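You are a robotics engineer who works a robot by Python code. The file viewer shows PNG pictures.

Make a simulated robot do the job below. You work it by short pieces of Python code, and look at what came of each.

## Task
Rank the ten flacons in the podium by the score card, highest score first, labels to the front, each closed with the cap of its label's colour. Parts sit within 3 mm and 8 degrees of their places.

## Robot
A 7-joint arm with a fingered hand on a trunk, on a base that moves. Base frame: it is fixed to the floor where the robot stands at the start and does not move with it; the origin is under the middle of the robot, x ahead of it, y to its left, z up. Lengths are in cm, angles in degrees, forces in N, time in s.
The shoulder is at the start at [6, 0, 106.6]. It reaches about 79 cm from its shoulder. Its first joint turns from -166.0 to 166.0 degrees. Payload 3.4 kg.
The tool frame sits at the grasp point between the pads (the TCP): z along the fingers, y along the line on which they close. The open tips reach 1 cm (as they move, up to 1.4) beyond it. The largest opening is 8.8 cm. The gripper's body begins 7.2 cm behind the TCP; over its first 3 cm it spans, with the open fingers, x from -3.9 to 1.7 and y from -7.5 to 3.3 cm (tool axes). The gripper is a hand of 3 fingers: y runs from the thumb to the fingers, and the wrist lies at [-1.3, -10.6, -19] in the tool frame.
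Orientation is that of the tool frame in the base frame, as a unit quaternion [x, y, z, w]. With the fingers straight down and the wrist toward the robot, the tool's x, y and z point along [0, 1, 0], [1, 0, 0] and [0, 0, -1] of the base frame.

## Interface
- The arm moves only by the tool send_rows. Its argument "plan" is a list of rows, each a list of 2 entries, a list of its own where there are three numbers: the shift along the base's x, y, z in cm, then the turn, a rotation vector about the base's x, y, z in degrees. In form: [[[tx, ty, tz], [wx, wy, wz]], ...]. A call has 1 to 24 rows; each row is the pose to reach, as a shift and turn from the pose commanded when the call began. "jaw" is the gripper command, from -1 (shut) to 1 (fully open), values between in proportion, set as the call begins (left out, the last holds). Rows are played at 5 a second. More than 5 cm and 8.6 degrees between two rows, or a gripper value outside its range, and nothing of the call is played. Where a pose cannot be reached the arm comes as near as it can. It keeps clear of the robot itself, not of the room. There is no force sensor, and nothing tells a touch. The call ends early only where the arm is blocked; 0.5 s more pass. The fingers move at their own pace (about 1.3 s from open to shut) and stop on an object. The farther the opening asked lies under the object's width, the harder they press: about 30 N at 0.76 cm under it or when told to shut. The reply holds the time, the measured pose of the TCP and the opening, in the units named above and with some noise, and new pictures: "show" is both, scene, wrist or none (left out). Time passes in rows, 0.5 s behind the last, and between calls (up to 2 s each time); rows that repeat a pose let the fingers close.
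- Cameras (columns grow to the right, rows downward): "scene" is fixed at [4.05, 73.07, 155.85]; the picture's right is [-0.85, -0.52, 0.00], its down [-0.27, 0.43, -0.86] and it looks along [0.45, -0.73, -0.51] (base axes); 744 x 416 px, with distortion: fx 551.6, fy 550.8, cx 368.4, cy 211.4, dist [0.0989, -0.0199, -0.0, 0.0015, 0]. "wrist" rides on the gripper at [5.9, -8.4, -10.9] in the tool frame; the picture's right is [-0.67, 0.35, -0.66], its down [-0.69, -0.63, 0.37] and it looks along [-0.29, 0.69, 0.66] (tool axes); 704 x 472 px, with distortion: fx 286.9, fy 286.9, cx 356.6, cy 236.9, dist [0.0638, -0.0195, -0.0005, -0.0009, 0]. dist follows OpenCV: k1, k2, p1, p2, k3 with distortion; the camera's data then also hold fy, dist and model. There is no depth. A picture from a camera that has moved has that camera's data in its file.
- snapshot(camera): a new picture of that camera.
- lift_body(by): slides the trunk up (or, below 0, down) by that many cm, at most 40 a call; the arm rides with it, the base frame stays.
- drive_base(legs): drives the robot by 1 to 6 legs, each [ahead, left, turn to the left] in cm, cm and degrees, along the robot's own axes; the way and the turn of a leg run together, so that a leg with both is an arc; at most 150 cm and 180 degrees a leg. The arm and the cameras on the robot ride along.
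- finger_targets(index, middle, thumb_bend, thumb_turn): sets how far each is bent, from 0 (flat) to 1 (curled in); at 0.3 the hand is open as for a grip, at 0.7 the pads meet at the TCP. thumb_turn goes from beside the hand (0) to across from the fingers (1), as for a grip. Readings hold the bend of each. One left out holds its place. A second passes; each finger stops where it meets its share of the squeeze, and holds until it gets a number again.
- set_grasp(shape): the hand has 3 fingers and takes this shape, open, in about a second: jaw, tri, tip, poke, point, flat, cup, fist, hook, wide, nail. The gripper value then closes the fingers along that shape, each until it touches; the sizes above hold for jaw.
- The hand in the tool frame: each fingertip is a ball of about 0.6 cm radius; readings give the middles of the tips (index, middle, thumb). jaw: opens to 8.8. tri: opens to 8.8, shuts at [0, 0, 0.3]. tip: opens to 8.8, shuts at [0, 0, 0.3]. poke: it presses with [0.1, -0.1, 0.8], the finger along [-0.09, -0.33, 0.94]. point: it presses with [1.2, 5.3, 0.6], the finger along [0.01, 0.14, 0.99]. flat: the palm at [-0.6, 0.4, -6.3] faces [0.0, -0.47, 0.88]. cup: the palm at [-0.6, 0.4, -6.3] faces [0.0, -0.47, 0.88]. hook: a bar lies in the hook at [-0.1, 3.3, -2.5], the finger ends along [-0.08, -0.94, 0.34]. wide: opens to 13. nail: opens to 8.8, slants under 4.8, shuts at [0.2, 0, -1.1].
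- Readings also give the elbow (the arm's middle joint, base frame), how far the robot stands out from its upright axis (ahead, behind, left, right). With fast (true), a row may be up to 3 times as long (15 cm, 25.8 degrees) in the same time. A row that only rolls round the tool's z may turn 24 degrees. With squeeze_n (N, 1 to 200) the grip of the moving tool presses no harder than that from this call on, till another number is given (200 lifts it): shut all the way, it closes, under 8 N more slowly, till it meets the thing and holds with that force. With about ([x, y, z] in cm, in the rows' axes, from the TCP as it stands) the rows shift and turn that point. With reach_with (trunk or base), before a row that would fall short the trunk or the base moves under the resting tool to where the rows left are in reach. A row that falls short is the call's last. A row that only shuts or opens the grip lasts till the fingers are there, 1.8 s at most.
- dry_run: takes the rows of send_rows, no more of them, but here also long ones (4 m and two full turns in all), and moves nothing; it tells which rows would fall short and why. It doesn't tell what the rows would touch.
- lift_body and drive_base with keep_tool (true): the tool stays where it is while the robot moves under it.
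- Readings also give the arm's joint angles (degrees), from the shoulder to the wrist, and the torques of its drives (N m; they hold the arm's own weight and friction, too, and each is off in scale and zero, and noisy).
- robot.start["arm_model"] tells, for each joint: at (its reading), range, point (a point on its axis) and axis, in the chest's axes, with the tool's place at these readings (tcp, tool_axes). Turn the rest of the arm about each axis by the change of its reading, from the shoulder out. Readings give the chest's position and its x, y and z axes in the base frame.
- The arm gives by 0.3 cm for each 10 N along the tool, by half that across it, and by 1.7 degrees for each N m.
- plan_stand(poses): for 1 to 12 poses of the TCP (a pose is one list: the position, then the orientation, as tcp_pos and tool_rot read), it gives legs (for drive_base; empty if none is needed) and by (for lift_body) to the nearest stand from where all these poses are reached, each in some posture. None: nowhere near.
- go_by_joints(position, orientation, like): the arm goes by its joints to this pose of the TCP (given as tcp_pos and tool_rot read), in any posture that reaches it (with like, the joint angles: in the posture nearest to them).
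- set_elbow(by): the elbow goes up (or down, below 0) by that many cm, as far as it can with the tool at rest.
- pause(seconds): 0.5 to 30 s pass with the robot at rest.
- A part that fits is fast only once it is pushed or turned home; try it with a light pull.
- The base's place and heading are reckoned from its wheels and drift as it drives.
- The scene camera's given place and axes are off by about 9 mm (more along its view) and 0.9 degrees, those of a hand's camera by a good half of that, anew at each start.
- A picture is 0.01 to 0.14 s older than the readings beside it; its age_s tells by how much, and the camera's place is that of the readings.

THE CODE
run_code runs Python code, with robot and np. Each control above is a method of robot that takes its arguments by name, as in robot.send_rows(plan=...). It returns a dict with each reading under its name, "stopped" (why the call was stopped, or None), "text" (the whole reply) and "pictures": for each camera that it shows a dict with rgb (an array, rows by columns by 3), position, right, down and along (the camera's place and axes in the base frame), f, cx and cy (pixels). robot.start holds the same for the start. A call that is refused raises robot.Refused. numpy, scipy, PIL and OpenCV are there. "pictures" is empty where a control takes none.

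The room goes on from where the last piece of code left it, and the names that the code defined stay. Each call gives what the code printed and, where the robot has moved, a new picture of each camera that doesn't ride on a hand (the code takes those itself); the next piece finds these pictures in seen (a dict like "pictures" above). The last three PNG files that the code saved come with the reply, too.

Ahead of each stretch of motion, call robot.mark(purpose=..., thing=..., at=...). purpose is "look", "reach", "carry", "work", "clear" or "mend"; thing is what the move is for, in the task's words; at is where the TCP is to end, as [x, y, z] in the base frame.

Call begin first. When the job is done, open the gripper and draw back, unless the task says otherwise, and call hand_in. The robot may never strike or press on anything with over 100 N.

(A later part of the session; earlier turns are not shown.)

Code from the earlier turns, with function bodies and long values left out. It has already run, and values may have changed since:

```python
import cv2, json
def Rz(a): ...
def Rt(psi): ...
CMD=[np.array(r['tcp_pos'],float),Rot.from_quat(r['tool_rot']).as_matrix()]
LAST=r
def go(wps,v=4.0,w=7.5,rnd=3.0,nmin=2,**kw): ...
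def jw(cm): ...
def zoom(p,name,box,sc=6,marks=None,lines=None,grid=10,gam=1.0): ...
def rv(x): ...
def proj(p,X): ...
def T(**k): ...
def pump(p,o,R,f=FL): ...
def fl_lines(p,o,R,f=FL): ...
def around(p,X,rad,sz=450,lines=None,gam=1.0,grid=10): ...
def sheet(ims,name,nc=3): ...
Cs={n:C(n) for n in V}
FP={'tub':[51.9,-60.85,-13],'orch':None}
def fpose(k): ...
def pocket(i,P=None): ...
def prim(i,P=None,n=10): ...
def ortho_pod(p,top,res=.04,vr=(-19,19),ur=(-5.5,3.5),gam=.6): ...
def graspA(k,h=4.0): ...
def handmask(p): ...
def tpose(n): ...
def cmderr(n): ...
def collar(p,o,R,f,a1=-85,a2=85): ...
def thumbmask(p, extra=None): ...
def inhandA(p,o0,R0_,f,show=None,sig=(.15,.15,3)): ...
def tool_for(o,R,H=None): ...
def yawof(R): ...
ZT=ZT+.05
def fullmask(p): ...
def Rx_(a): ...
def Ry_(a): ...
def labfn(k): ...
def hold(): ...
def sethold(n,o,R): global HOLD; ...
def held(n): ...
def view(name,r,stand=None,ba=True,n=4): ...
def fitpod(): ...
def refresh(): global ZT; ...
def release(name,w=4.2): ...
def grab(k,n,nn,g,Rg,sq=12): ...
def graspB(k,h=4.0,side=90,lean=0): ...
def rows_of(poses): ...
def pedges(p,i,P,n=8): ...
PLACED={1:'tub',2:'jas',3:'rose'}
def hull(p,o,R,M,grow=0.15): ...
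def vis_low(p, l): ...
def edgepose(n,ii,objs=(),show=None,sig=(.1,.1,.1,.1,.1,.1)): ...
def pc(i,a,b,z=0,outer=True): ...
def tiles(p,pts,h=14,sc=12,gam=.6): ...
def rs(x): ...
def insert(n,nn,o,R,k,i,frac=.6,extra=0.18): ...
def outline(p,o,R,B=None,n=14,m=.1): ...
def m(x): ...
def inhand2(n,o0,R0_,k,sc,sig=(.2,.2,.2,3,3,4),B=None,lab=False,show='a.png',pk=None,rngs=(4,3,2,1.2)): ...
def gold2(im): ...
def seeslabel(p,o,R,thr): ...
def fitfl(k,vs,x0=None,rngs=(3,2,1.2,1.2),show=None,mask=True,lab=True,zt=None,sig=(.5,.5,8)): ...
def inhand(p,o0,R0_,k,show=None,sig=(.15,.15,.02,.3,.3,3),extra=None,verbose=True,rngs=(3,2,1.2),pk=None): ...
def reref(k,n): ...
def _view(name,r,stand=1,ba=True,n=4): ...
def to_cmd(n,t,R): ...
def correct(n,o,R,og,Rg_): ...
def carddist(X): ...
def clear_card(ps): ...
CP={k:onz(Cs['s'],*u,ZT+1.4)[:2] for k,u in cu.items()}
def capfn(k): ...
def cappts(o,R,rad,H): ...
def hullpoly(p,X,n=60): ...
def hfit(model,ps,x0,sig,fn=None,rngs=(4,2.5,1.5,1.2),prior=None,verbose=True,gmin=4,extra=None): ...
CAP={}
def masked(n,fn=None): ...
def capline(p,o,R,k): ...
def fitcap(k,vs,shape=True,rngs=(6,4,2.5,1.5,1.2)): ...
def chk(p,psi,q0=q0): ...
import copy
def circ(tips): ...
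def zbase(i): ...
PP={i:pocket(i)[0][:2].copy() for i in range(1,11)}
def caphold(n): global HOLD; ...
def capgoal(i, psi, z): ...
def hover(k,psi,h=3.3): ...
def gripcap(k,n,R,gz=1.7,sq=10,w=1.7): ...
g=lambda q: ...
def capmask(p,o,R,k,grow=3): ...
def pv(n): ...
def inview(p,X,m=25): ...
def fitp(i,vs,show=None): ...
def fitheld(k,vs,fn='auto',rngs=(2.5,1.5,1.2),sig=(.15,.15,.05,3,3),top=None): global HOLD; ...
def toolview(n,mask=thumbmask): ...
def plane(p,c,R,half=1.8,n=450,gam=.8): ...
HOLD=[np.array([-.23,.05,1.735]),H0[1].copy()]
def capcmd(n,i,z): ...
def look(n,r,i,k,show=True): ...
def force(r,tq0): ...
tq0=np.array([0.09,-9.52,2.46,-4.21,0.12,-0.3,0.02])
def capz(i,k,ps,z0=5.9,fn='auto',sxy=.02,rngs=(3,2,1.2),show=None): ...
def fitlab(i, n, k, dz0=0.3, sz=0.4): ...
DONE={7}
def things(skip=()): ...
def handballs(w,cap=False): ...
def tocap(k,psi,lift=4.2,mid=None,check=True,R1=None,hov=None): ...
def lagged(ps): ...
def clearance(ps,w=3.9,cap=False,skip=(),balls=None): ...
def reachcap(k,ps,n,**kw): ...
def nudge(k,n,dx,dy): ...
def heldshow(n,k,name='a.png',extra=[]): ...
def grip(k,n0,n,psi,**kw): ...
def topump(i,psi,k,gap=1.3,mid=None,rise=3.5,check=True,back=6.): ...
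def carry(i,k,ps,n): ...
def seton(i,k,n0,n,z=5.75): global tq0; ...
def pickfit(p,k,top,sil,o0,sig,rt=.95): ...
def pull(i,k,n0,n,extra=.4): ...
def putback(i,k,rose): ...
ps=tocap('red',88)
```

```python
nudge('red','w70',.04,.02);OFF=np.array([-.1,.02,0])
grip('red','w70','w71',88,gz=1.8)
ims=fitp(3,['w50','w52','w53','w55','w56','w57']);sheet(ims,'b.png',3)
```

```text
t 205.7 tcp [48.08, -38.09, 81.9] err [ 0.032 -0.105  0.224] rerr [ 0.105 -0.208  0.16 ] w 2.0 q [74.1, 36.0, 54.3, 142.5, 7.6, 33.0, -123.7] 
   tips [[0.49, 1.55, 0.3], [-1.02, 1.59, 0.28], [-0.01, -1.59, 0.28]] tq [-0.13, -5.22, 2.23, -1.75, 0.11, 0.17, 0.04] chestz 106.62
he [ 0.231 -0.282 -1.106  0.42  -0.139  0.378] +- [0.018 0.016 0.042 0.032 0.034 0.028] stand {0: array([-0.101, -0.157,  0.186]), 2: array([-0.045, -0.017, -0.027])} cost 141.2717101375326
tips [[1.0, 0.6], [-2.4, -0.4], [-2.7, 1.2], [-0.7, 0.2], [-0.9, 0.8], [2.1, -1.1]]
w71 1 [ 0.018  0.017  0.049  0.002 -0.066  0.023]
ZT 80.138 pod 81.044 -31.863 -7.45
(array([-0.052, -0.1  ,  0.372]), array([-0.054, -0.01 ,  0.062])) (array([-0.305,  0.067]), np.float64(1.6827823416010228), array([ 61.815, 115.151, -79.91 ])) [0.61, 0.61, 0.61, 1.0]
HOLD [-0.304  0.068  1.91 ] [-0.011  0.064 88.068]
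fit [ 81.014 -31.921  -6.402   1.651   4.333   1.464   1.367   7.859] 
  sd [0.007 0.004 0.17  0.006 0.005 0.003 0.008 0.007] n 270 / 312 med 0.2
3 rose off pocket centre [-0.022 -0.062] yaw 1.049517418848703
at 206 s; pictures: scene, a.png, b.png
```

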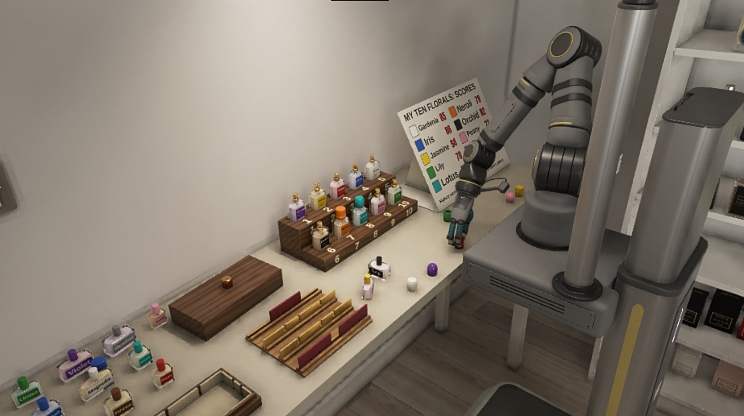

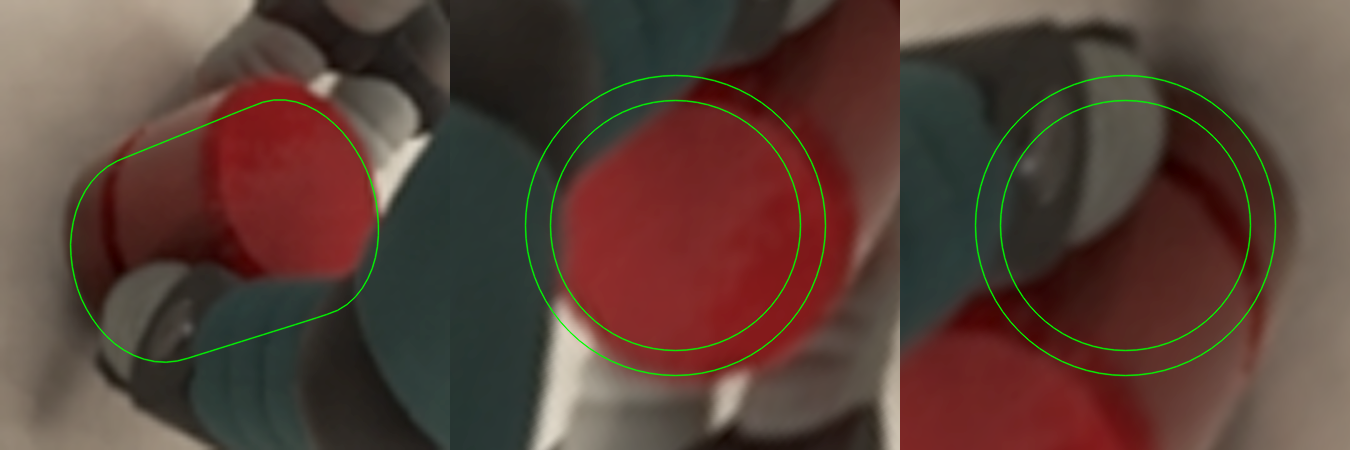

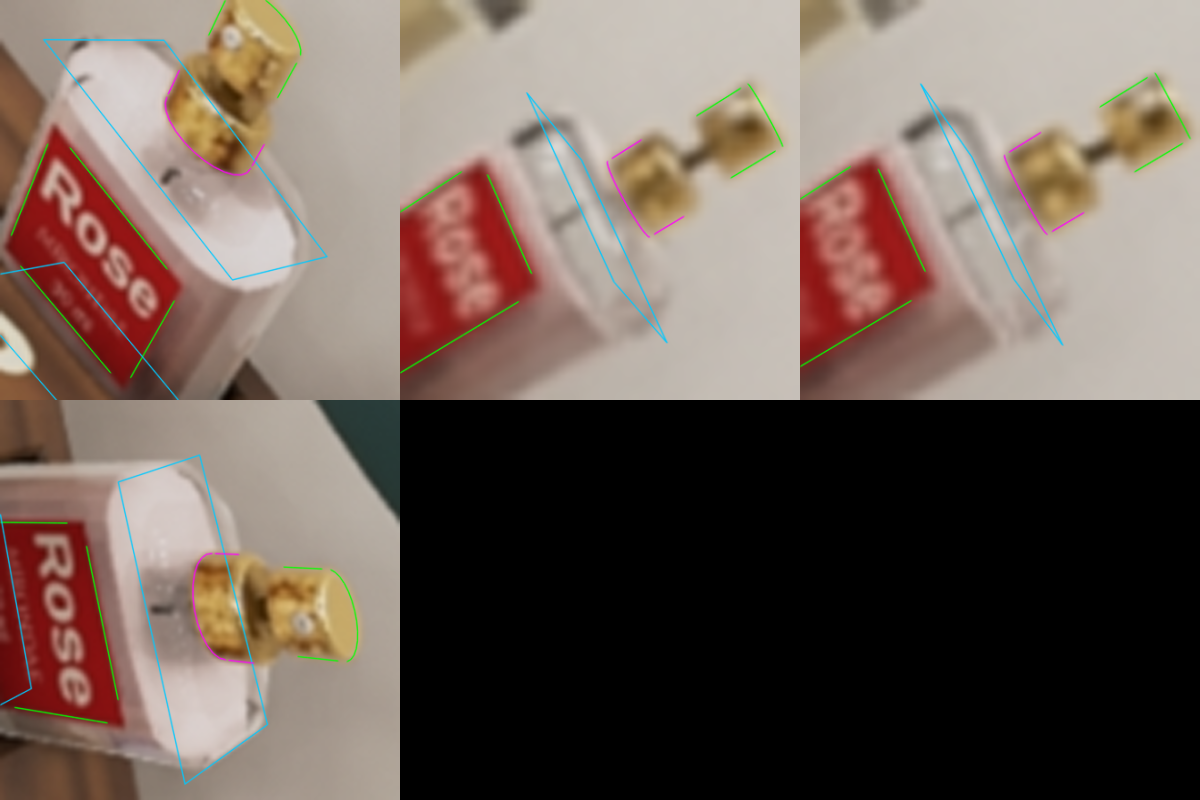

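```python
HOLD[0][:]=[-.1,.07,1.85]
ps=topump(3,55,'red',back=8)
c=clearance(ps,2.,True,skip=('red',));c.pop('table',None)
if min(c.values())>.7: r=carry(3,'red',ps,'w72')
```

```text
rows 14 {'table': -0.21, 'p3': 1.1, 'b3': 3.45, 'p2': 5.06, 'p4': 5.14, 'wall': 5.17}
every row is in reach
fingertips at the last pose, as now bent (base frame): [[81.5, -30.2, 98.1], [82.7, -31.0, 98.1], [80.1, -33.2, 98.2]]
t 209.1 tcp [80.99, -32.04, 98.13] err [-0.012 -0.245 -0.207] rerr [ 0.018  0.254 -0.023] w 1.99 q [21.6, 45.0, 41.0, 71.6, 3.8, 50.1, -59.6] 
   tips [[0.54, 1.62, 0.26], [-1.01, 1.58, 0.29], [-0.01, -1.59, 0.28]] tq [-0.42, -11.91, 2.88, -4.37, 0.36, -0.28, 0.03] chestz 106.59
he [ 0.23  -0.283 -1.109  0.422 -0.142  0.376] +- [0.017 0.016 0.042 0.032 0.034 0.028] stand {0: array([-0.1  , -0.157,  0.185]), 2: array([-0.047, -0.019, -0.025])} cost 144.59844440629323
tips [[1.0, 0.6], [-2.4, -0.4], [-2.8, 1.2], [-0.8, 0.2], [-1.0, 0.8], [2.0, -1.1]]
w72 7 [ 0.029 -0.003 -0.029 -0.076 -0.051  0.178]
ZT 80.142 pod 81.041 -31.864 -7.45
(array([-0.061, -0.174,  0.085]), array([-0.1  ,  0.216,  0.014])) (array([-0.196,  0.094]), np.float64(1.694266477897803), array([ 64.247, 118.709, -83.693]))
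fit [ 81.029 -31.964  -7.73    1.615   4.267   1.475   1.38    7.8  ] 
  sd [0.009 0.008 0.37  0.032 0.028 0.009 0.013 0.02 ] n 53 / 78 med 0.14
3 rose off pocket centre [ 0.001 -0.1  ] yaw -0.2792011453370371
pump single [ 81.029 -31.964] before [ 81.014 -31.921]
at 209 s; pictures: scene, a.png
```

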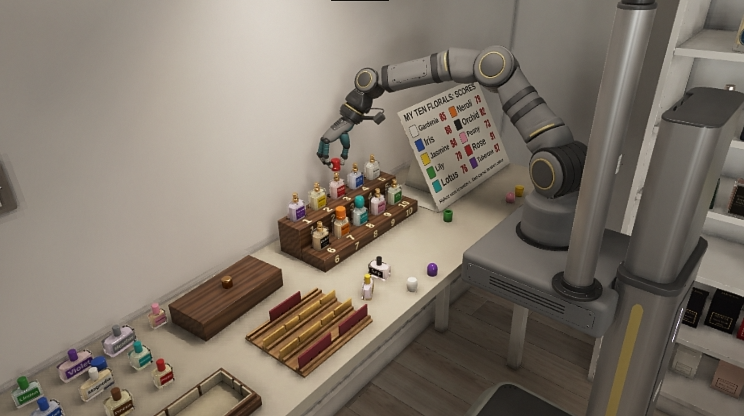

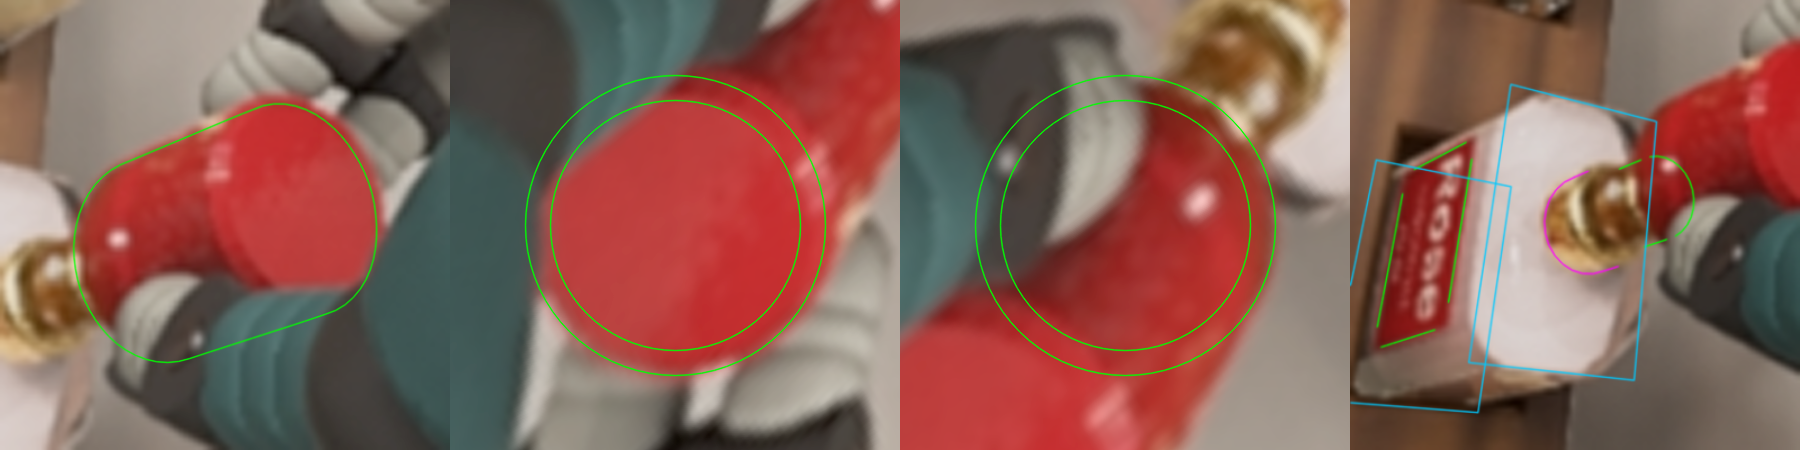

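```python
EB=np.array([-.065,-.115,.25])
HOLD[0][:]=[-.05,.105,1.8]
def capshift(na,nb,k):
    # how the cap moved in the hand between two pictures (px), from its silhouette fit in the tool frame
    out=[]
    for n in(na,nb):
        q=toolview(n);c=CAP[k];h,Rh=HOLD
        x,_=hfit(lambda x:cappts(h+x[:3],rv([x[3],x[4],0])@Rh,c['rad'],c['H']),[q],np.zeros(5),[.06,.06,.3,4,4],capfn(k),(4,2.5,1.5,1.2),verbose=False);out.append(x)
    return out[1]-out[0]
def seton(i,k,n0,n,z=6.3):
    global tq0
    tq0=np.array(LAST['joint torques'])
    c1=capcmd(n0,i,8.35);c2=capcmd(n0,i,z);print('corr',c1[0]-CMD[0])
    r=go([c1,c2],v=.85,rnd=.3);print('F',force(r,tq0))
    p=view(n,r);o,Rc=held(n);of=np.r_[PP[i],zbase(i)];print('foot rel',o-of,cmderr(n));print('shift in hand',capshift(n0,n,k))
    sheet([zoom(Cs[m],None,(295,255,390,335),8,gam=.8,lines=[capline(toolview(m),*HOLD,k)]) for m in(n0,n)],'a.png',2);return r
r=seton(3,'red','w72','w73')
```

```text
corr [-0.017 -0.074 -0.755]
t 210.5 tcp [81.15, -31.96, 95.67] err [ 0.166 -0.092  0.138] rerr [-0.022  0.4   -0.284] w 1.98 q [21.7, 47.0, 40.6, 73.6, 3.6, 46.6, -61.0] 
   tips [[0.54, 1.62, 0.26], [-1.04, 1.6, 0.14], [-0.01, -1.59, 0.28]] tq [-0.26, -11.1, 3.12, -4.32, 0.29, -0.31, 0.0] chestz 106.59
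F 0.9160514252074545
he [ 0.23  -0.281 -1.108  0.423 -0.14   0.38 ] +- [0.017 0.016 0.042 0.031 0.033 0.028] stand {0: array([-0.099, -0.157,  0.187]), 2: array([-0.045, -0.019, -0.026])} cost 147.23078943454993
tips [[1.0, 0.6], [-2.4, -0.4], [-2.8, 1.2], [-0.8, 0.2], [-1.0, 0.8], [2.0, -1.1]]
w73 8 [ 0.026  0.083  0.009  0.009 -0.005  0.019]
ZT 80.141 pod 81.043 -31.867 -7.45
foot rel [0.006 0.006 6.338] (array([-0.05 , -0.123,  0.247]), array([-0.056,  0.412, -0.247]))
shift in hand [-0.007 -0.022 -0.068 -1.542 -1.596]
at 211 s; pictures: scene, a.png
```

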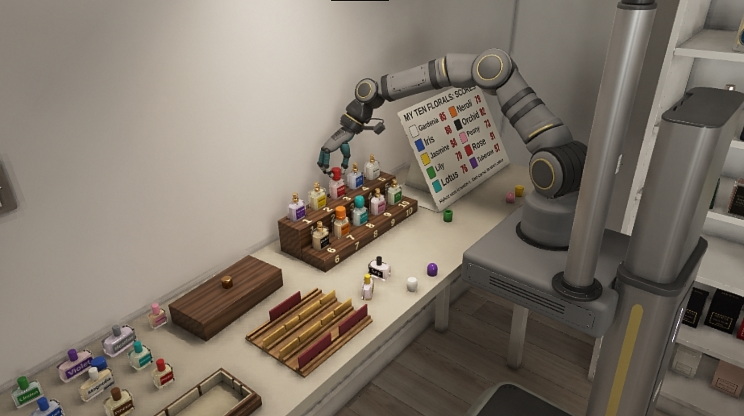

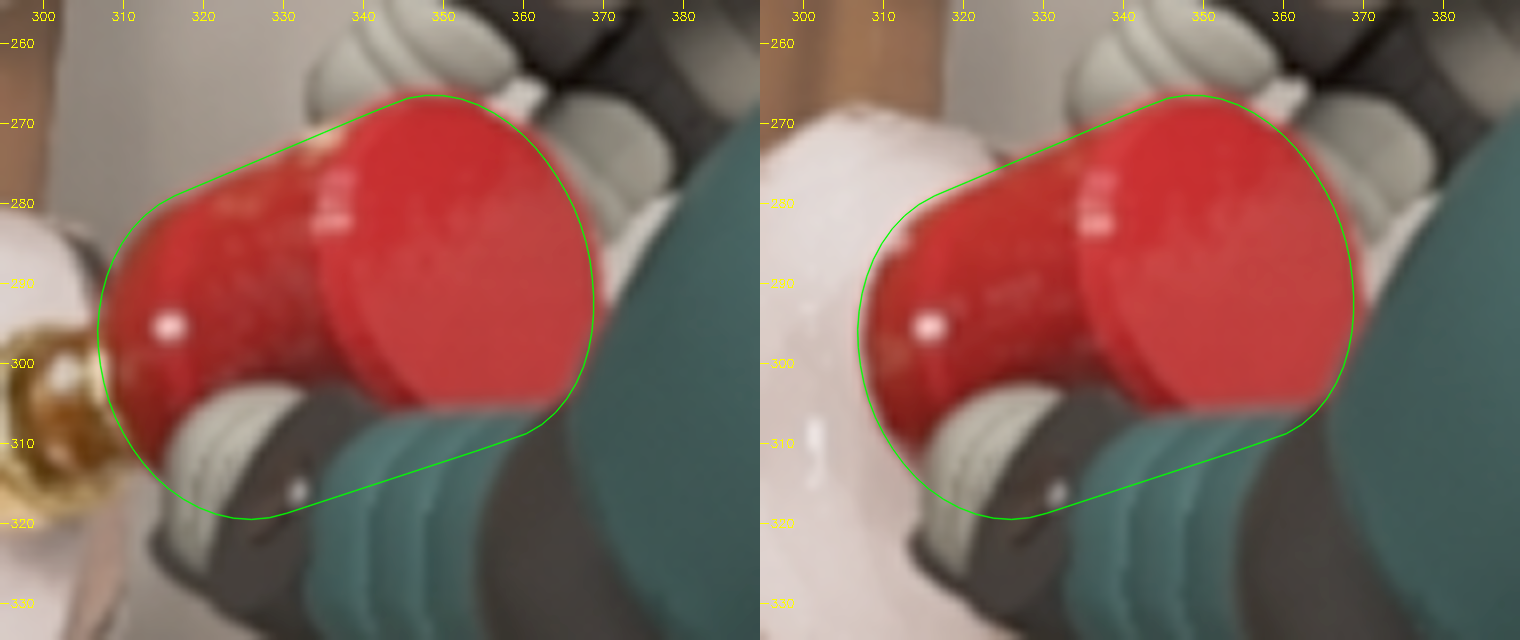

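```python
def press(i,k,n0,n,over=.95,w=1.38):
    o,_=held(n0);d=o[2]-zbase(i)-5.9+over
    robot.mark(purpose='work',thing=k+' cap',at=(CMD[0]-[0,0,d-over]).round(1).tolist())
    r=go([(CMD[0]+[0,0,-d],None)],v=.35,jaw=jw(w),squeeze_n=22);F_=force(r,tq0);print('F',F_)
    view(n,r);print(cmderr(n))
    x,im=capz(i,k,[masked(n,thumbmask)],z0=5.95);sheet(im,'b.png');return F_,x
F_,x=press(3,'red','w73','w74')
if F_>10 and x[2]<6.2: d=pull(3,'red','w74','w75',.3)
```

```text
t 212.3 tcp [81.19, -31.88, 95.09] err [ 0.206 -0.012  0.946] rerr [ 0.099 -0.358 -0.03 ] w 1.84 q [22.0, 47.6, 40.7, 74.4, 3.7, 44.9, -61.9] 
   tips [[0.51, 1.5, 0.32], [-0.89, 1.41, 0.22], [-0.05, -1.49, 0.19]] tq [-0.32, -4.5, -0.02, -0.09, -0.75, 0.25, -0.14] chestz 106.63
F 15.235146375196075
he [ 0.226 -0.282 -1.114  0.421 -0.14   0.379] +- [0.017 0.016 0.042 0.031 0.033 0.027] stand {0: array([-0.095, -0.155,  0.184]), 2: array([-0.046, -0.02 , -0.026])} cost 151.63996418112012
tips [[0.9, 0.6], [-2.5, -0.4], [-2.9, 1.2], [-0.9, 0.2], [-1.1, 0.7], [1.9, -1.2]]
w74 8 [ 0.113 -0.01   0.045 -0.004 -0.03  -0.021]
ZT 80.148 pod 81.036 -31.871 -7.45
(array([-0.078, -0.081,  0.987]), array([ 0.121, -0.291, -0.23 ]))
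hfit [ 0.003 -0.005  6.003 -0.008] sd [0.019 0.012 0.023 0.01 ] n 29 med 0.19
t 213.6 tcp [81.0, -31.68, 95.44] err [0.016 0.188 0.109] rerr [ 0.019  0.147 -0.065] w 1.75 q [21.8, 47.2, 40.7, 74.1, 3.7, 45.9, -61.4] 
   tips [[0.52, 1.64, 0.43], [-0.85, 1.55, 0.32], [0.14, -1.49, 0.2]] tq [-0.03, -12.47, 3.52, -4.61, 0.36, -0.26, 0.07] chestz 106.57
F -1.335711545739794
he [ 0.227 -0.285 -1.113  0.421 -0.141  0.373] +- [0.017 0.015 0.042 0.031 0.033 0.027] stand {0: array([-0.1  , -0.157,  0.183]), 2: array([-0.048, -0.019, -0.025])} cost 158.26263385257784
tips [[1.0, 0.6], [-2.5, -0.4], [-2.8, 1.2], [-0.8, 0.2], [-1.0, 0.7], [2.0, -1.2]]
w75 8 [-0.082 -0.135 -0.034 -0.053  0.037  0.002]
ZT 80.146 pod 81.035 -31.864 -7.45
rise of tool [0.05  0.069 0.303]
fit [ 81.063 -31.923  -7.159  -0.054] 
  sd [0.035 0.019 0.327 0.064] n 39 / 40 med 0.12
fit [ 81.109 -31.875  -7.596   0.029] 
  sd [0.037 0.02  0.348 0.069] n 38 / 40 med 0.11
flacon rose [ 0.046  0.048 -0.437  0.084]
at 214 s; pictures: scene, b.png, a.png
```

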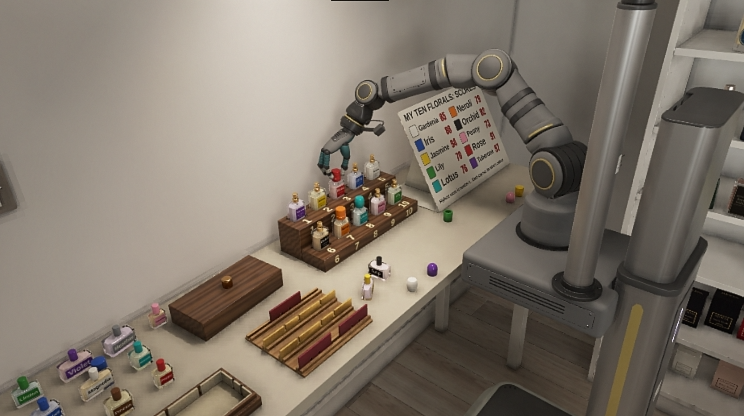

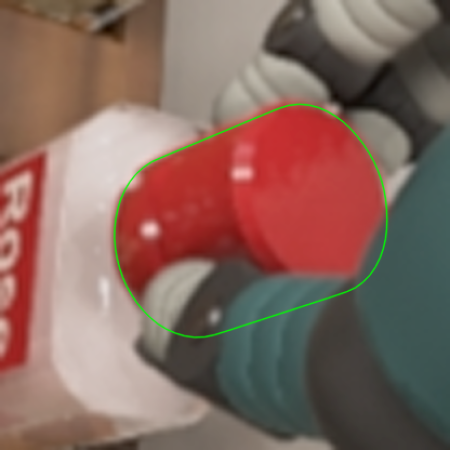

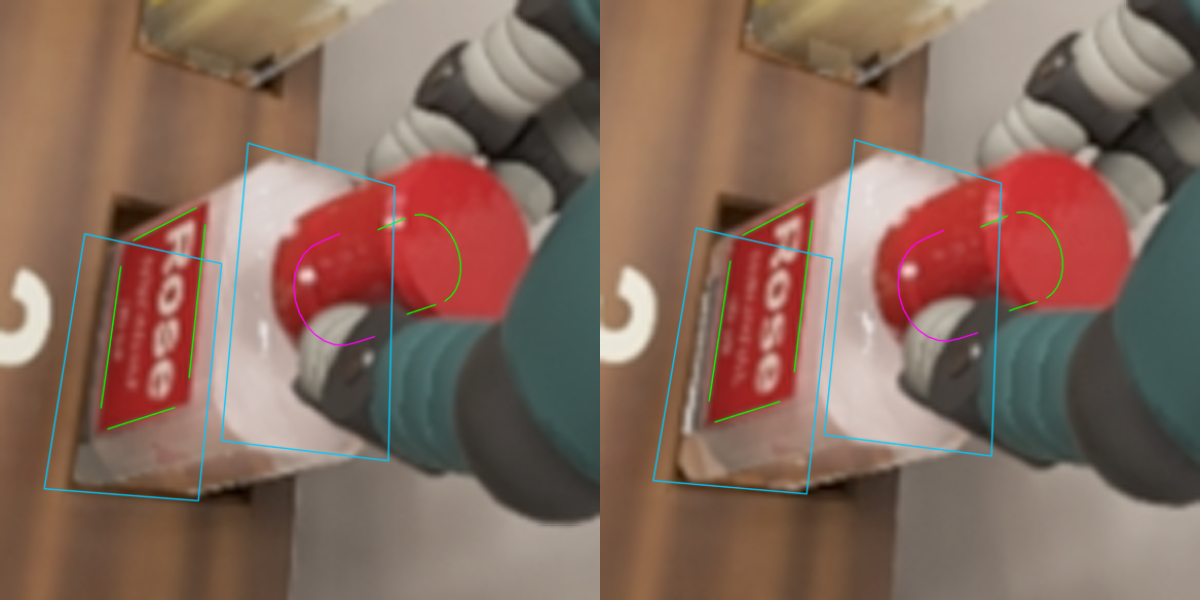

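```python
def eccshift(pa,pb,X,h):
    u=proj(pa,X)[0];x0,y0=int(u[0]-h),int(u[1]-h);W=np.array([[1,0,x0],[0,1,y0]],np.float32)
    cc,W=cv2.findTransformECC(g(pa)[y0:y0+2*h,x0:x0+2*h],g(pb),W,cv2.MOTION_TRANSLATION,(3,80,1e-6),None,1)
    d=W[:,2]-[x0,y0]-(proj(pb,X)[0]-u);up=proj(pb,X+[0,0,.1])[0]-proj(pb,X)[0]
    return round(float(d@up/(up@up)*.1),3),round(cc,3)
def pullcheck(i,na,nb):
    of=np.r_[PP[i],zbase(i)];R=Rz(FP[PLACED[i]][2]);pa,pb=Cs[na],Cs[nb];c=pa['position']-of;c[2]=0;c/=np.linalg.norm(c)
    out={}
    for nm,X,h in [('number',pocket(i)[0]+R@[-3,0,0],14),('label',of+R@[-1.35,0,3.3],12),('cap',of+c*.9+np.cross(c,[0,0,1])*.6+[0,0,8.5],9)]:
        try: out[nm]=eccshift(pa,pb,X,h)
        except Exception: out[nm]=None
    print(i,out);return out
pullcheck(7,'w60','w61');pullcheck(8,'w68','w69');pullcheck(3,'w74','w75');
```

```text
7 {'number': (-0.004, 0.998), 'label': (0.258, 0.958), 'cap': (0.46, 0.825)}
8 {'number': (-0.012, 0.995), 'label': (0.198, 0.971), 'cap': (0.294, 0.948)}
3 {'number': (0.052, 0.997), 'label': (0.188, 0.956), 'cap': (0.167, 0.917)}
at 214 s; pictures: none, as the robot has not moved
```

```python
putback(3,'red',.2)
ps=tocap('purple',93)
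end=(np.r_[CP['purple'],ZT+1.4-.25],Rt(93));print(robot.dry_run(plan=rows_of([ps[-1],end]))['text'])
```

```text
t 214.7 tcp [81.18, -31.83, 95.29] err [0.196 0.038 0.359] rerr [ 0.128  0.113 -0.065] w 1.9 q [21.9, 47.4, 40.7, 74.2, 3.7, 45.6, -61.6] 
   tips [[0.51, 1.43, 0.29], [-0.85, 1.55, 0.32], [0.0, -1.54, 0.15]] tq [-0.39, -10.03, 2.58, -3.31, 0.13, -0.06, 0.03] chestz 106.59
F 3.559661532788954
rows 13 {'p3': 0.61, 'b3': 0.95, 'purple': 1.76, 'b2': 2.5, 'b4': 2.51, 'p2': 3.02}
every row is in reach
fingertips at the last pose, as now bent (base frame): [[48.2, -21.5, 84.8], [49.6, -21.5, 84.9], [48.9, -26.6, 85.0]]
every row is in reach
fingertips at the last pose, as now bent (base frame): [[48.2, -21.6, 81.0], [49.6, -21.6, 81.1], [49.0, -26.7, 81.2]]
at 216 s; pictures: scene
```

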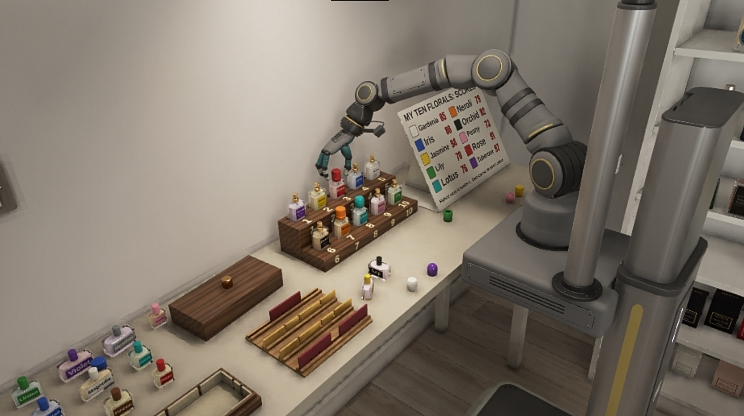

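```python
reachcap('purple',ps,'w76')
```

```text
t 219.3 tcp [48.88, -24.01, 85.2] err [ 0.099 -0.054  0.054] rerr [-0.003  0.115 -0.136] w 3.79 q [54.3, 33.0, 69.9, 145.1, 16.7, 22.2, -104.1] 
   tips [[0.52, 2.46, 0.42], [-0.85, 2.51, 0.31], [-0.03, -2.63, 0.25]] tq [-0.39, -3.96, 2.61, -2.28, 0.21, 0.04, 0.08] chestz 106.61
he [ 0.23  -0.286 -1.117  0.423 -0.145  0.375] +- [0.017 0.015 0.042 0.031 0.033 0.027] stand {0: array([-0.102, -0.154,  0.184]), 2: array([-0.046, -0.017, -0.026])} cost 158.9079096630003
tips [[0.9, 0.6], [-2.5, -0.4], [-2.8, 1.2], [-0.8, 0.2], [-1.1, 0.7], [1.9, -1.2]]
w76 1 [ 0.025 -0.027  0.024 -0.004 -0.04  -0.04 ]
ZT 80.148 pod 81.035 -31.863 -7.45
(array([-0.01 , -0.1  ,  0.191]), array([-0.043,  0.08 , -0.152]))
at 219 s; pictures: scene, a.png, w.png
```

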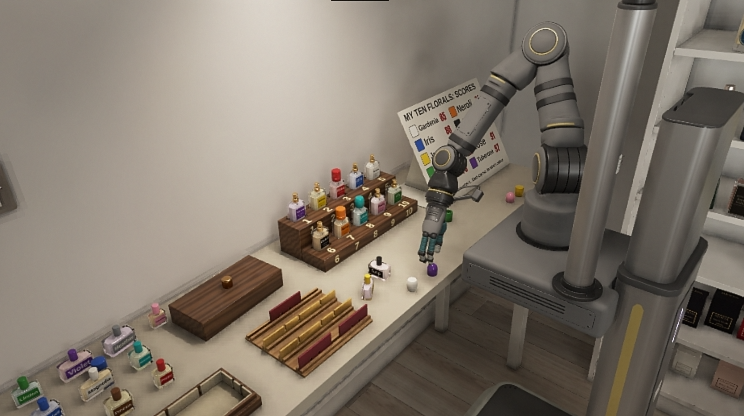

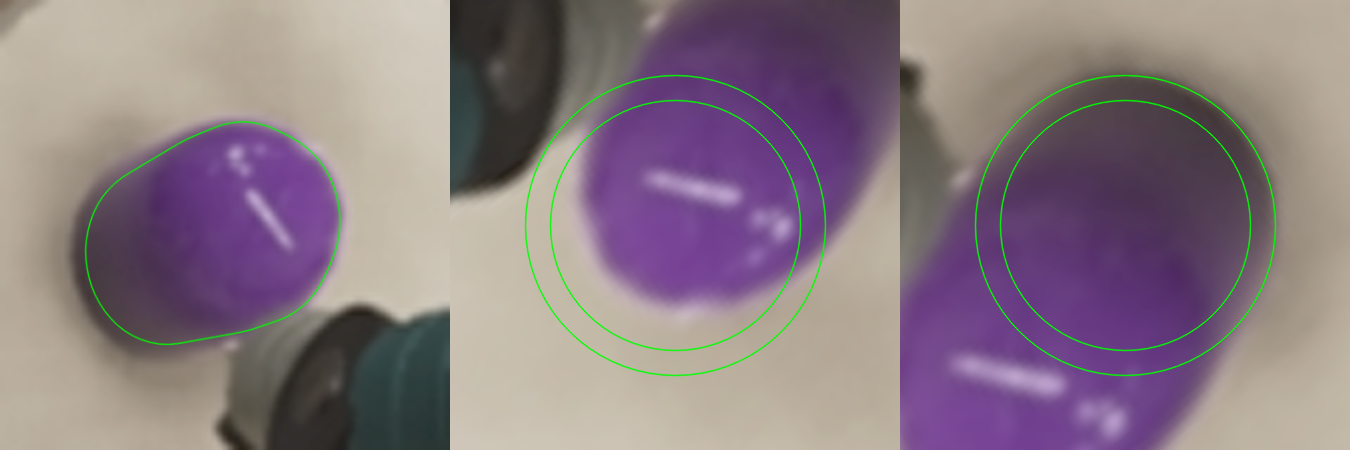

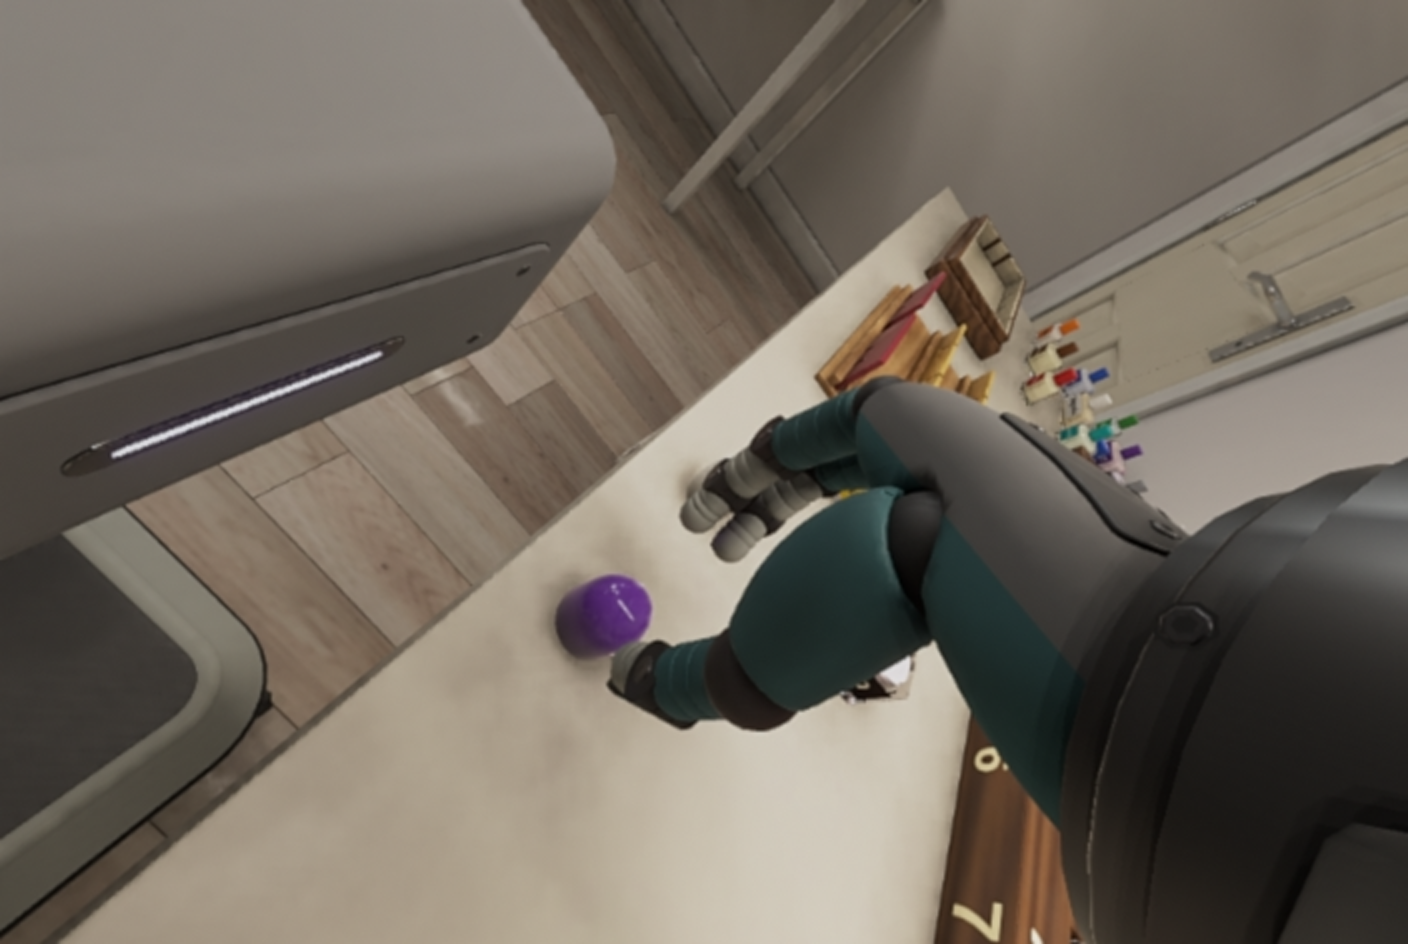

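```python
RD=np.array([1.2,1.2,1.18,1.11,.92,.58,.25])
x,_=hfit(lambda x:cappts(np.r_[x[:2],ZT],np.eye(3),RD+np.r_[0,0,x[3:8]],x[2]),[masked(n) for n in('w76','w62','w70','w50')],np.r_[CP['purple'],2.68,np.zeros(5)],[.1,.1,.06,.02,.04,.05,.05,.05],None,(2,1.5,1.2))
CAP['purple']=dict(rad=RD+np.r_[0,0,x[3:8]],H=x[2]);print(CAP['purple'],x[:2]-CP['purple']);CP['purple']=x[:2]
for k in('pink','black'): CAP[k]=copy.deepcopy(CAP['purple'])
ref=around(Cs['w76'],np.r_[CP['purple'],ZT+1.4],2.6,450,[capline(Cs['w76'],np.r_[CP['purple'],ZT],np.eye(3),'purple')],gam=.8,grid=0)
grip('purple','w76','w77',93,gz=1.55)
HOLD[0][0]+=.17;heldshow('w77','purple','a.png',[ref])
ims=fitp(1,['w50','w53','w55','w64','w65','w72','w73']);sheet(ims,'b.png',4)
```

```text
hfit [ 48.792 -24.075   2.707   0.01    0.004  -0.005  -0.006   0.   ] sd [0.003 0.005 0.022 0.006 0.008 0.014] n 228 med 0.23
{'rad': array([1.2  , 1.2  , 1.19 , 1.114, 0.915, 0.574, 0.25 ]), 'H': np.float64(2.707361284026695)} [-0.023 -0.029]
t 222.2 tcp [48.86, -24.01, 81.68] err [ 0.115 -0.021  0.217] rerr [-0.02   0.207 -0.197] w 1.82 q [45.4, 40.6, 58.5, 143.8, 12.3, 15.3, -105.8] 
   tips [[0.53, 1.36, 0.28], [-0.92, 1.45, 0.28], [-0.04, -1.43, 0.24]] tq [-0.08, -5.31, 2.98, -1.49, 0.12, 0.14, 0.02] chestz 106.61
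few features 0
ZT 80.148 pod 81.036 -31.863 -7.45
(array([ 0.02 , -0.163,  0.081]), array([-0.063,  0.185, -0.192])) (array([-0.278,  0.072]), np.float64(1.5205012122712462), array([ 57.911, 114.986, -81.004])) [0.63, 0.63, 0.61, 1.0]
HOLD [-0.28   0.073  1.396] [-0.109 -0.04  92.869]
fit [ 82.992 -17.221  -5.523   1.607   4.295   1.425   1.379   7.812] 
  sd [0.006 0.006 0.247 0.007 0.006 0.011 0.006 0.005] n 446 / 468 med 0.23
1 tub off pocket centre [ 0.041 -0.011] yaw 1.9266790059723737
at 222 s; pictures: scene, a.png, b.png
```

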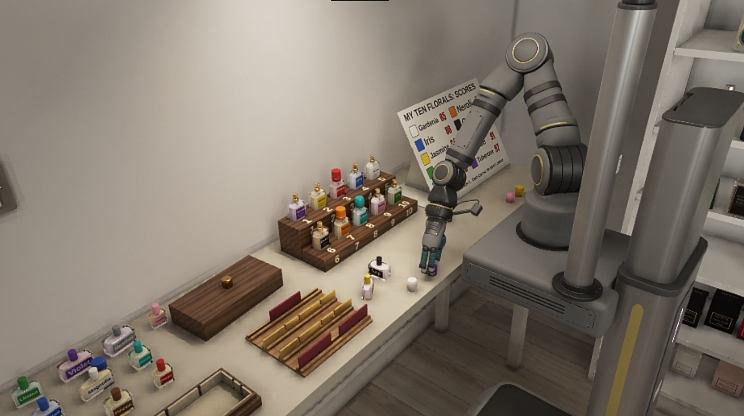

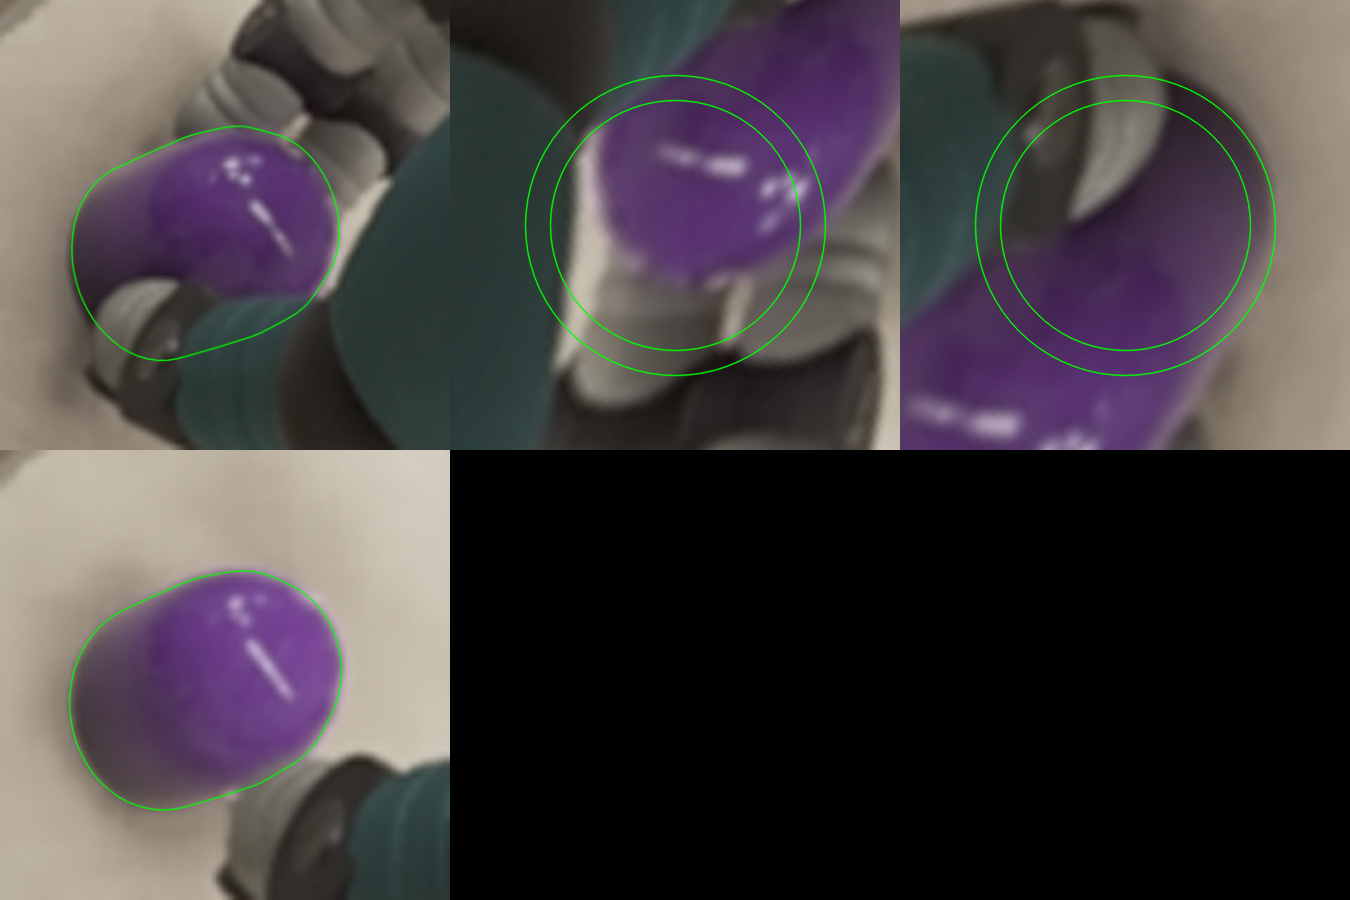

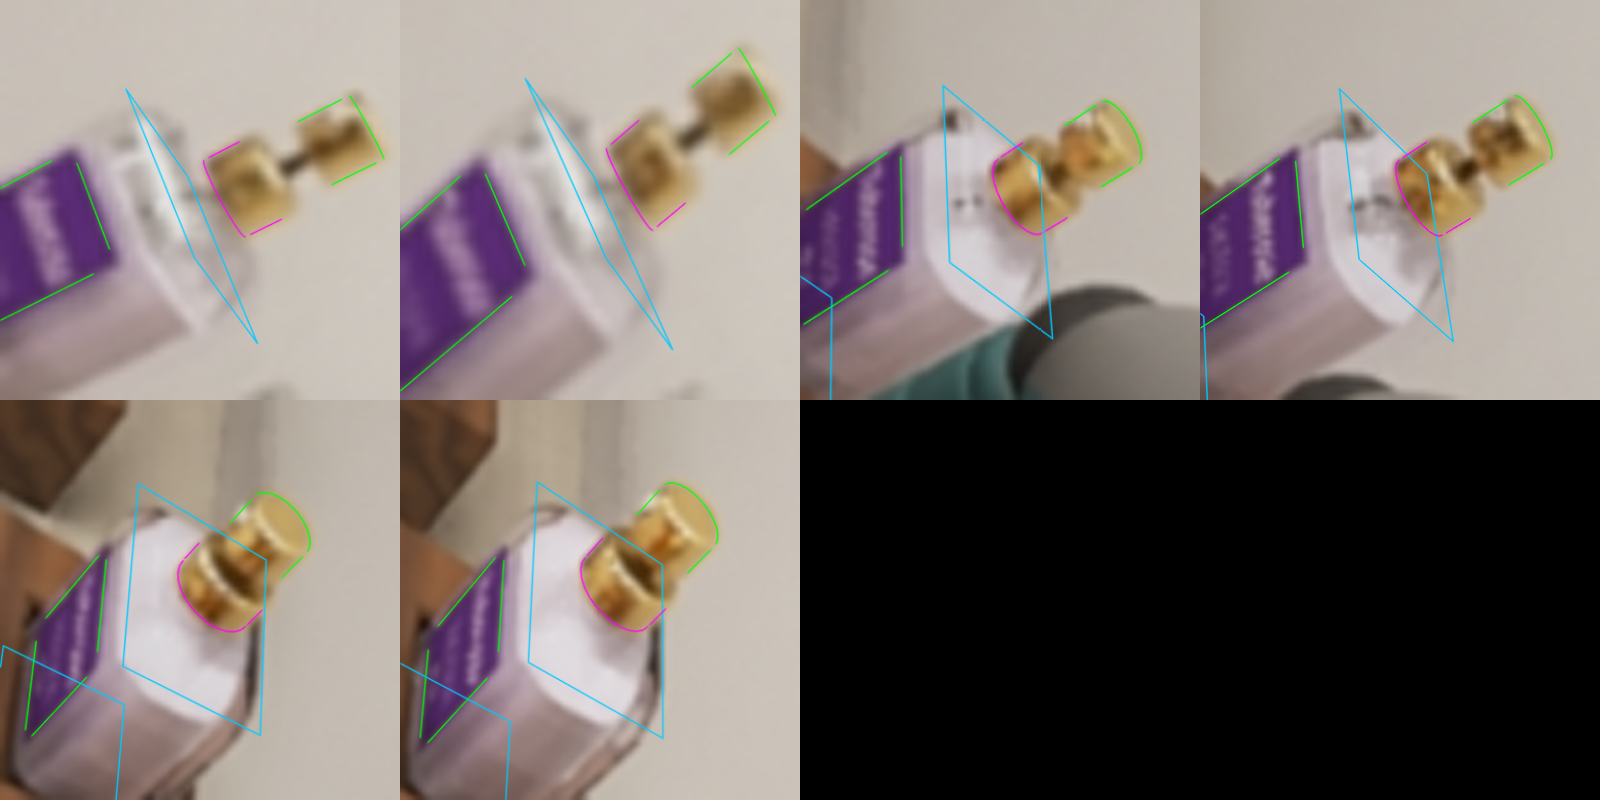

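```python
HOLD[0][:]=[-.125,.07,1.47]
ps=topump(1,50,'purple',back=9,rise=5)
c=clearance(ps,2.,True,skip=('purple',));c.pop('table',None)
if min(c.values())>.7: r=carry(1,'purple',ps,'w78')
```

```text
rows 14 {'table': -0.43, 'p1': 0.72, 'white': 2.8, 'b1': 3.07, 'tulip': 3.58, 'p2': 5.11}
every row is in reach
fingertips at the last pose, as now bent (base frame): [[83.4, -15.7, 97.8], [84.5, -16.6, 97.8], [82.0, -18.3, 97.9]]
t 225.8 tcp [83.03, -16.99, 98.05] err [0.111 0.091 0.081] rerr [0.049 0.116 0.23 ] w 1.71 q [-4.3, 48.6, 30.2, 60.9, 0.1, 44.2, -38.3] 
   tips [[0.61, 1.42, 0.47], [-0.92, 1.42, 0.3], [-0.01, -1.73, 0.32]] tq [-0.54, -12.32, 2.25, -4.95, 0.15, -0.27, 0.04] chestz 106.61
he [ 0.232 -0.282 -1.114  0.431 -0.14   0.384] +- [0.017 0.015 0.042 0.031 0.032 0.027] stand {0: array([-0.106, -0.155,  0.191]), 2: array([-0.041, -0.014, -0.031])} cost 162.54606303994947
tips [[1.0, 0.6], [-2.4, -0.4], [-2.8, 1.2], [-0.8, 0.2], [-1.0, 0.8], [2.0, -1.1]]
w78 2 [-0.114  0.02  -0.004  0.019  0.105 -0.004]
ZT 80.140 pod 81.042 -31.865 -7.46
(array([-0.027, -0.032,  0.154]), array([0.192, 0.305, 0.145])) (array([-0.155, -0.065]), np.float64(1.6708591195941278), array([ 62.752, 117.248, -85.022]))
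fit [ 83.023 -17.238  -5.869   1.576   4.229   1.477   1.371   7.8  ] 
  sd [0.01  0.009 0.36  0.032 0.028 0.007 0.014 0.02 ] n 49 / 78 med 0.08
1 tub off pocket centre [ 0.065 -0.024] yaw 1.5947500597671898
pump single [ 83.023 -17.238] before [ 82.992 -17.221]
at 226 s; pictures: scene, a.png
```

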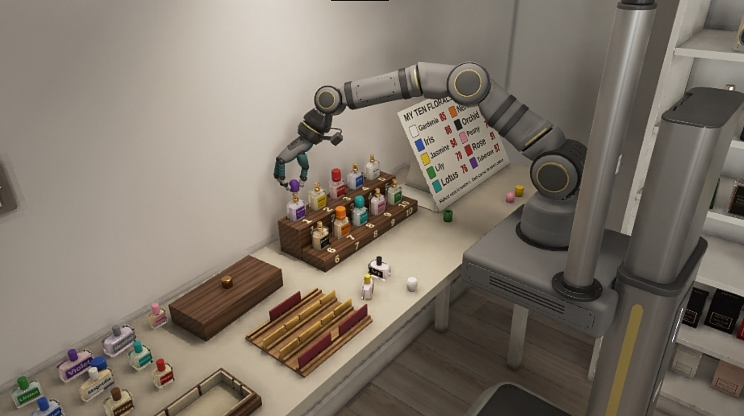

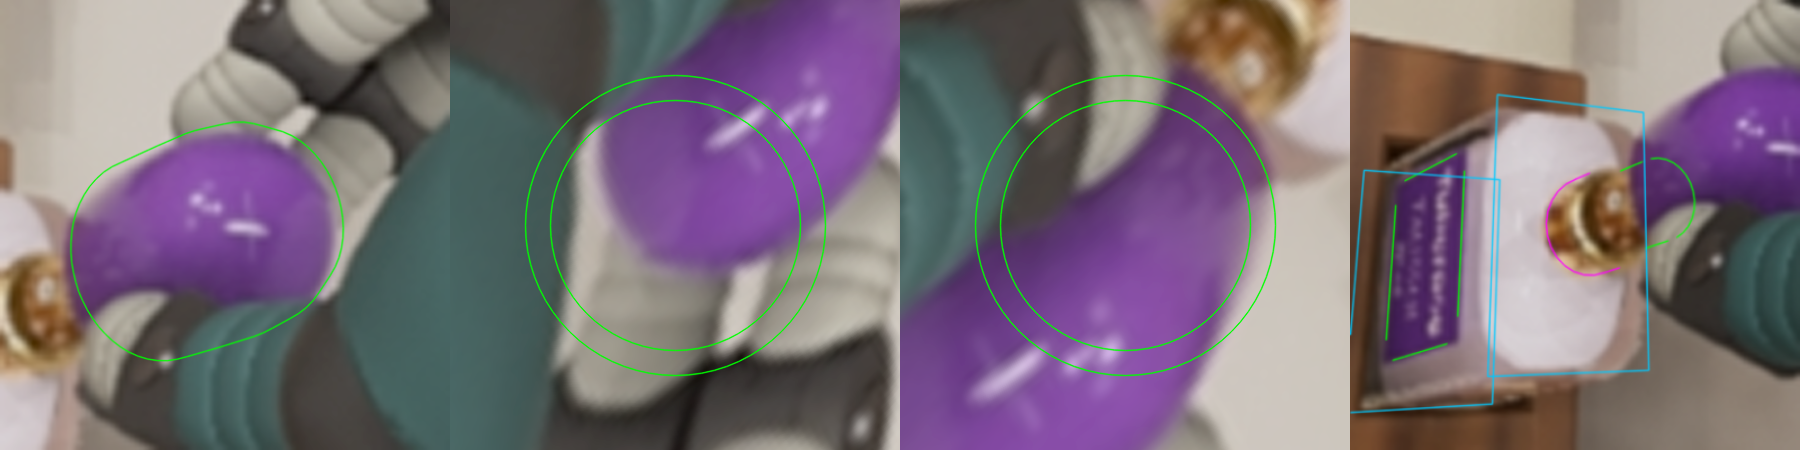

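```python
def fit5(n,k,fn='auto',sig=(.2,.2,.15,6,6),rngs=(5,3,2,1.2),mask=thumbmask,set_=False):
    global HOLD
    q=toolview(n,mask);c=CAP[k];h,Rh=HOLD;piv=np.array([0,0,1.3])
    def pose(x):
        R=rv([x[3],x[4],0])@Rh;return h+Rh@piv+x[:3]-R@piv,R
    x,tg=hfit(lambda x:cappts(*pose(x),c['rad'],c['H']),[q],np.zeros(5),list(sig),capfn(k) if fn=='auto' else fn,rngs)
    o,R=pose(x);print('foot',o,'axis',R[:,2])
    if set_: HOLD=[o,R]
    return zoom(q,None,(295,255,390,335),7,gam=.8,lines=[capline(q,o,R,k)],marks=tg[0])
sheet([fit5('w77','purple',None),fit5('w78','purple',None),fit5('w77','purple'),fit5('w78','purple')],'a.png',2)
```

```text
hfit [-0.1   -0.037  0.039  7.742  3.975] sd [0.03  0.055 0.075 1.555 0.967] n 40 med 0.09
foot [-0.135 -0.142  1.495] axis [-0.067  0.134 -0.989]
hfit [ 0.016 -0.177  0.036  0.819 -4.915] sd [0.041 0.068 0.087 1.509 0.794] n 44 med 0.17
foot [-0.221 -0.126  1.5  ] axis [ 0.087  0.014 -0.996]
hfit [-0.112  0.027  0.107 -0.97  -0.826] sd [0.041 0.066 0.084 1.46  1.012] n 44 med 0.16
foot [-0.256  0.119  1.577] axis [ 0.016 -0.018 -1.   ]
hfit [-0.043 -0.148  0.098  2.457 -7.129] sd [0.044 0.073 0.092 1.425 1.04 ] n 43 med 0.22
foot [-0.33  -0.133  1.557] axis [ 0.126  0.042 -0.991]
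at 226 s; pictures: a.png
```

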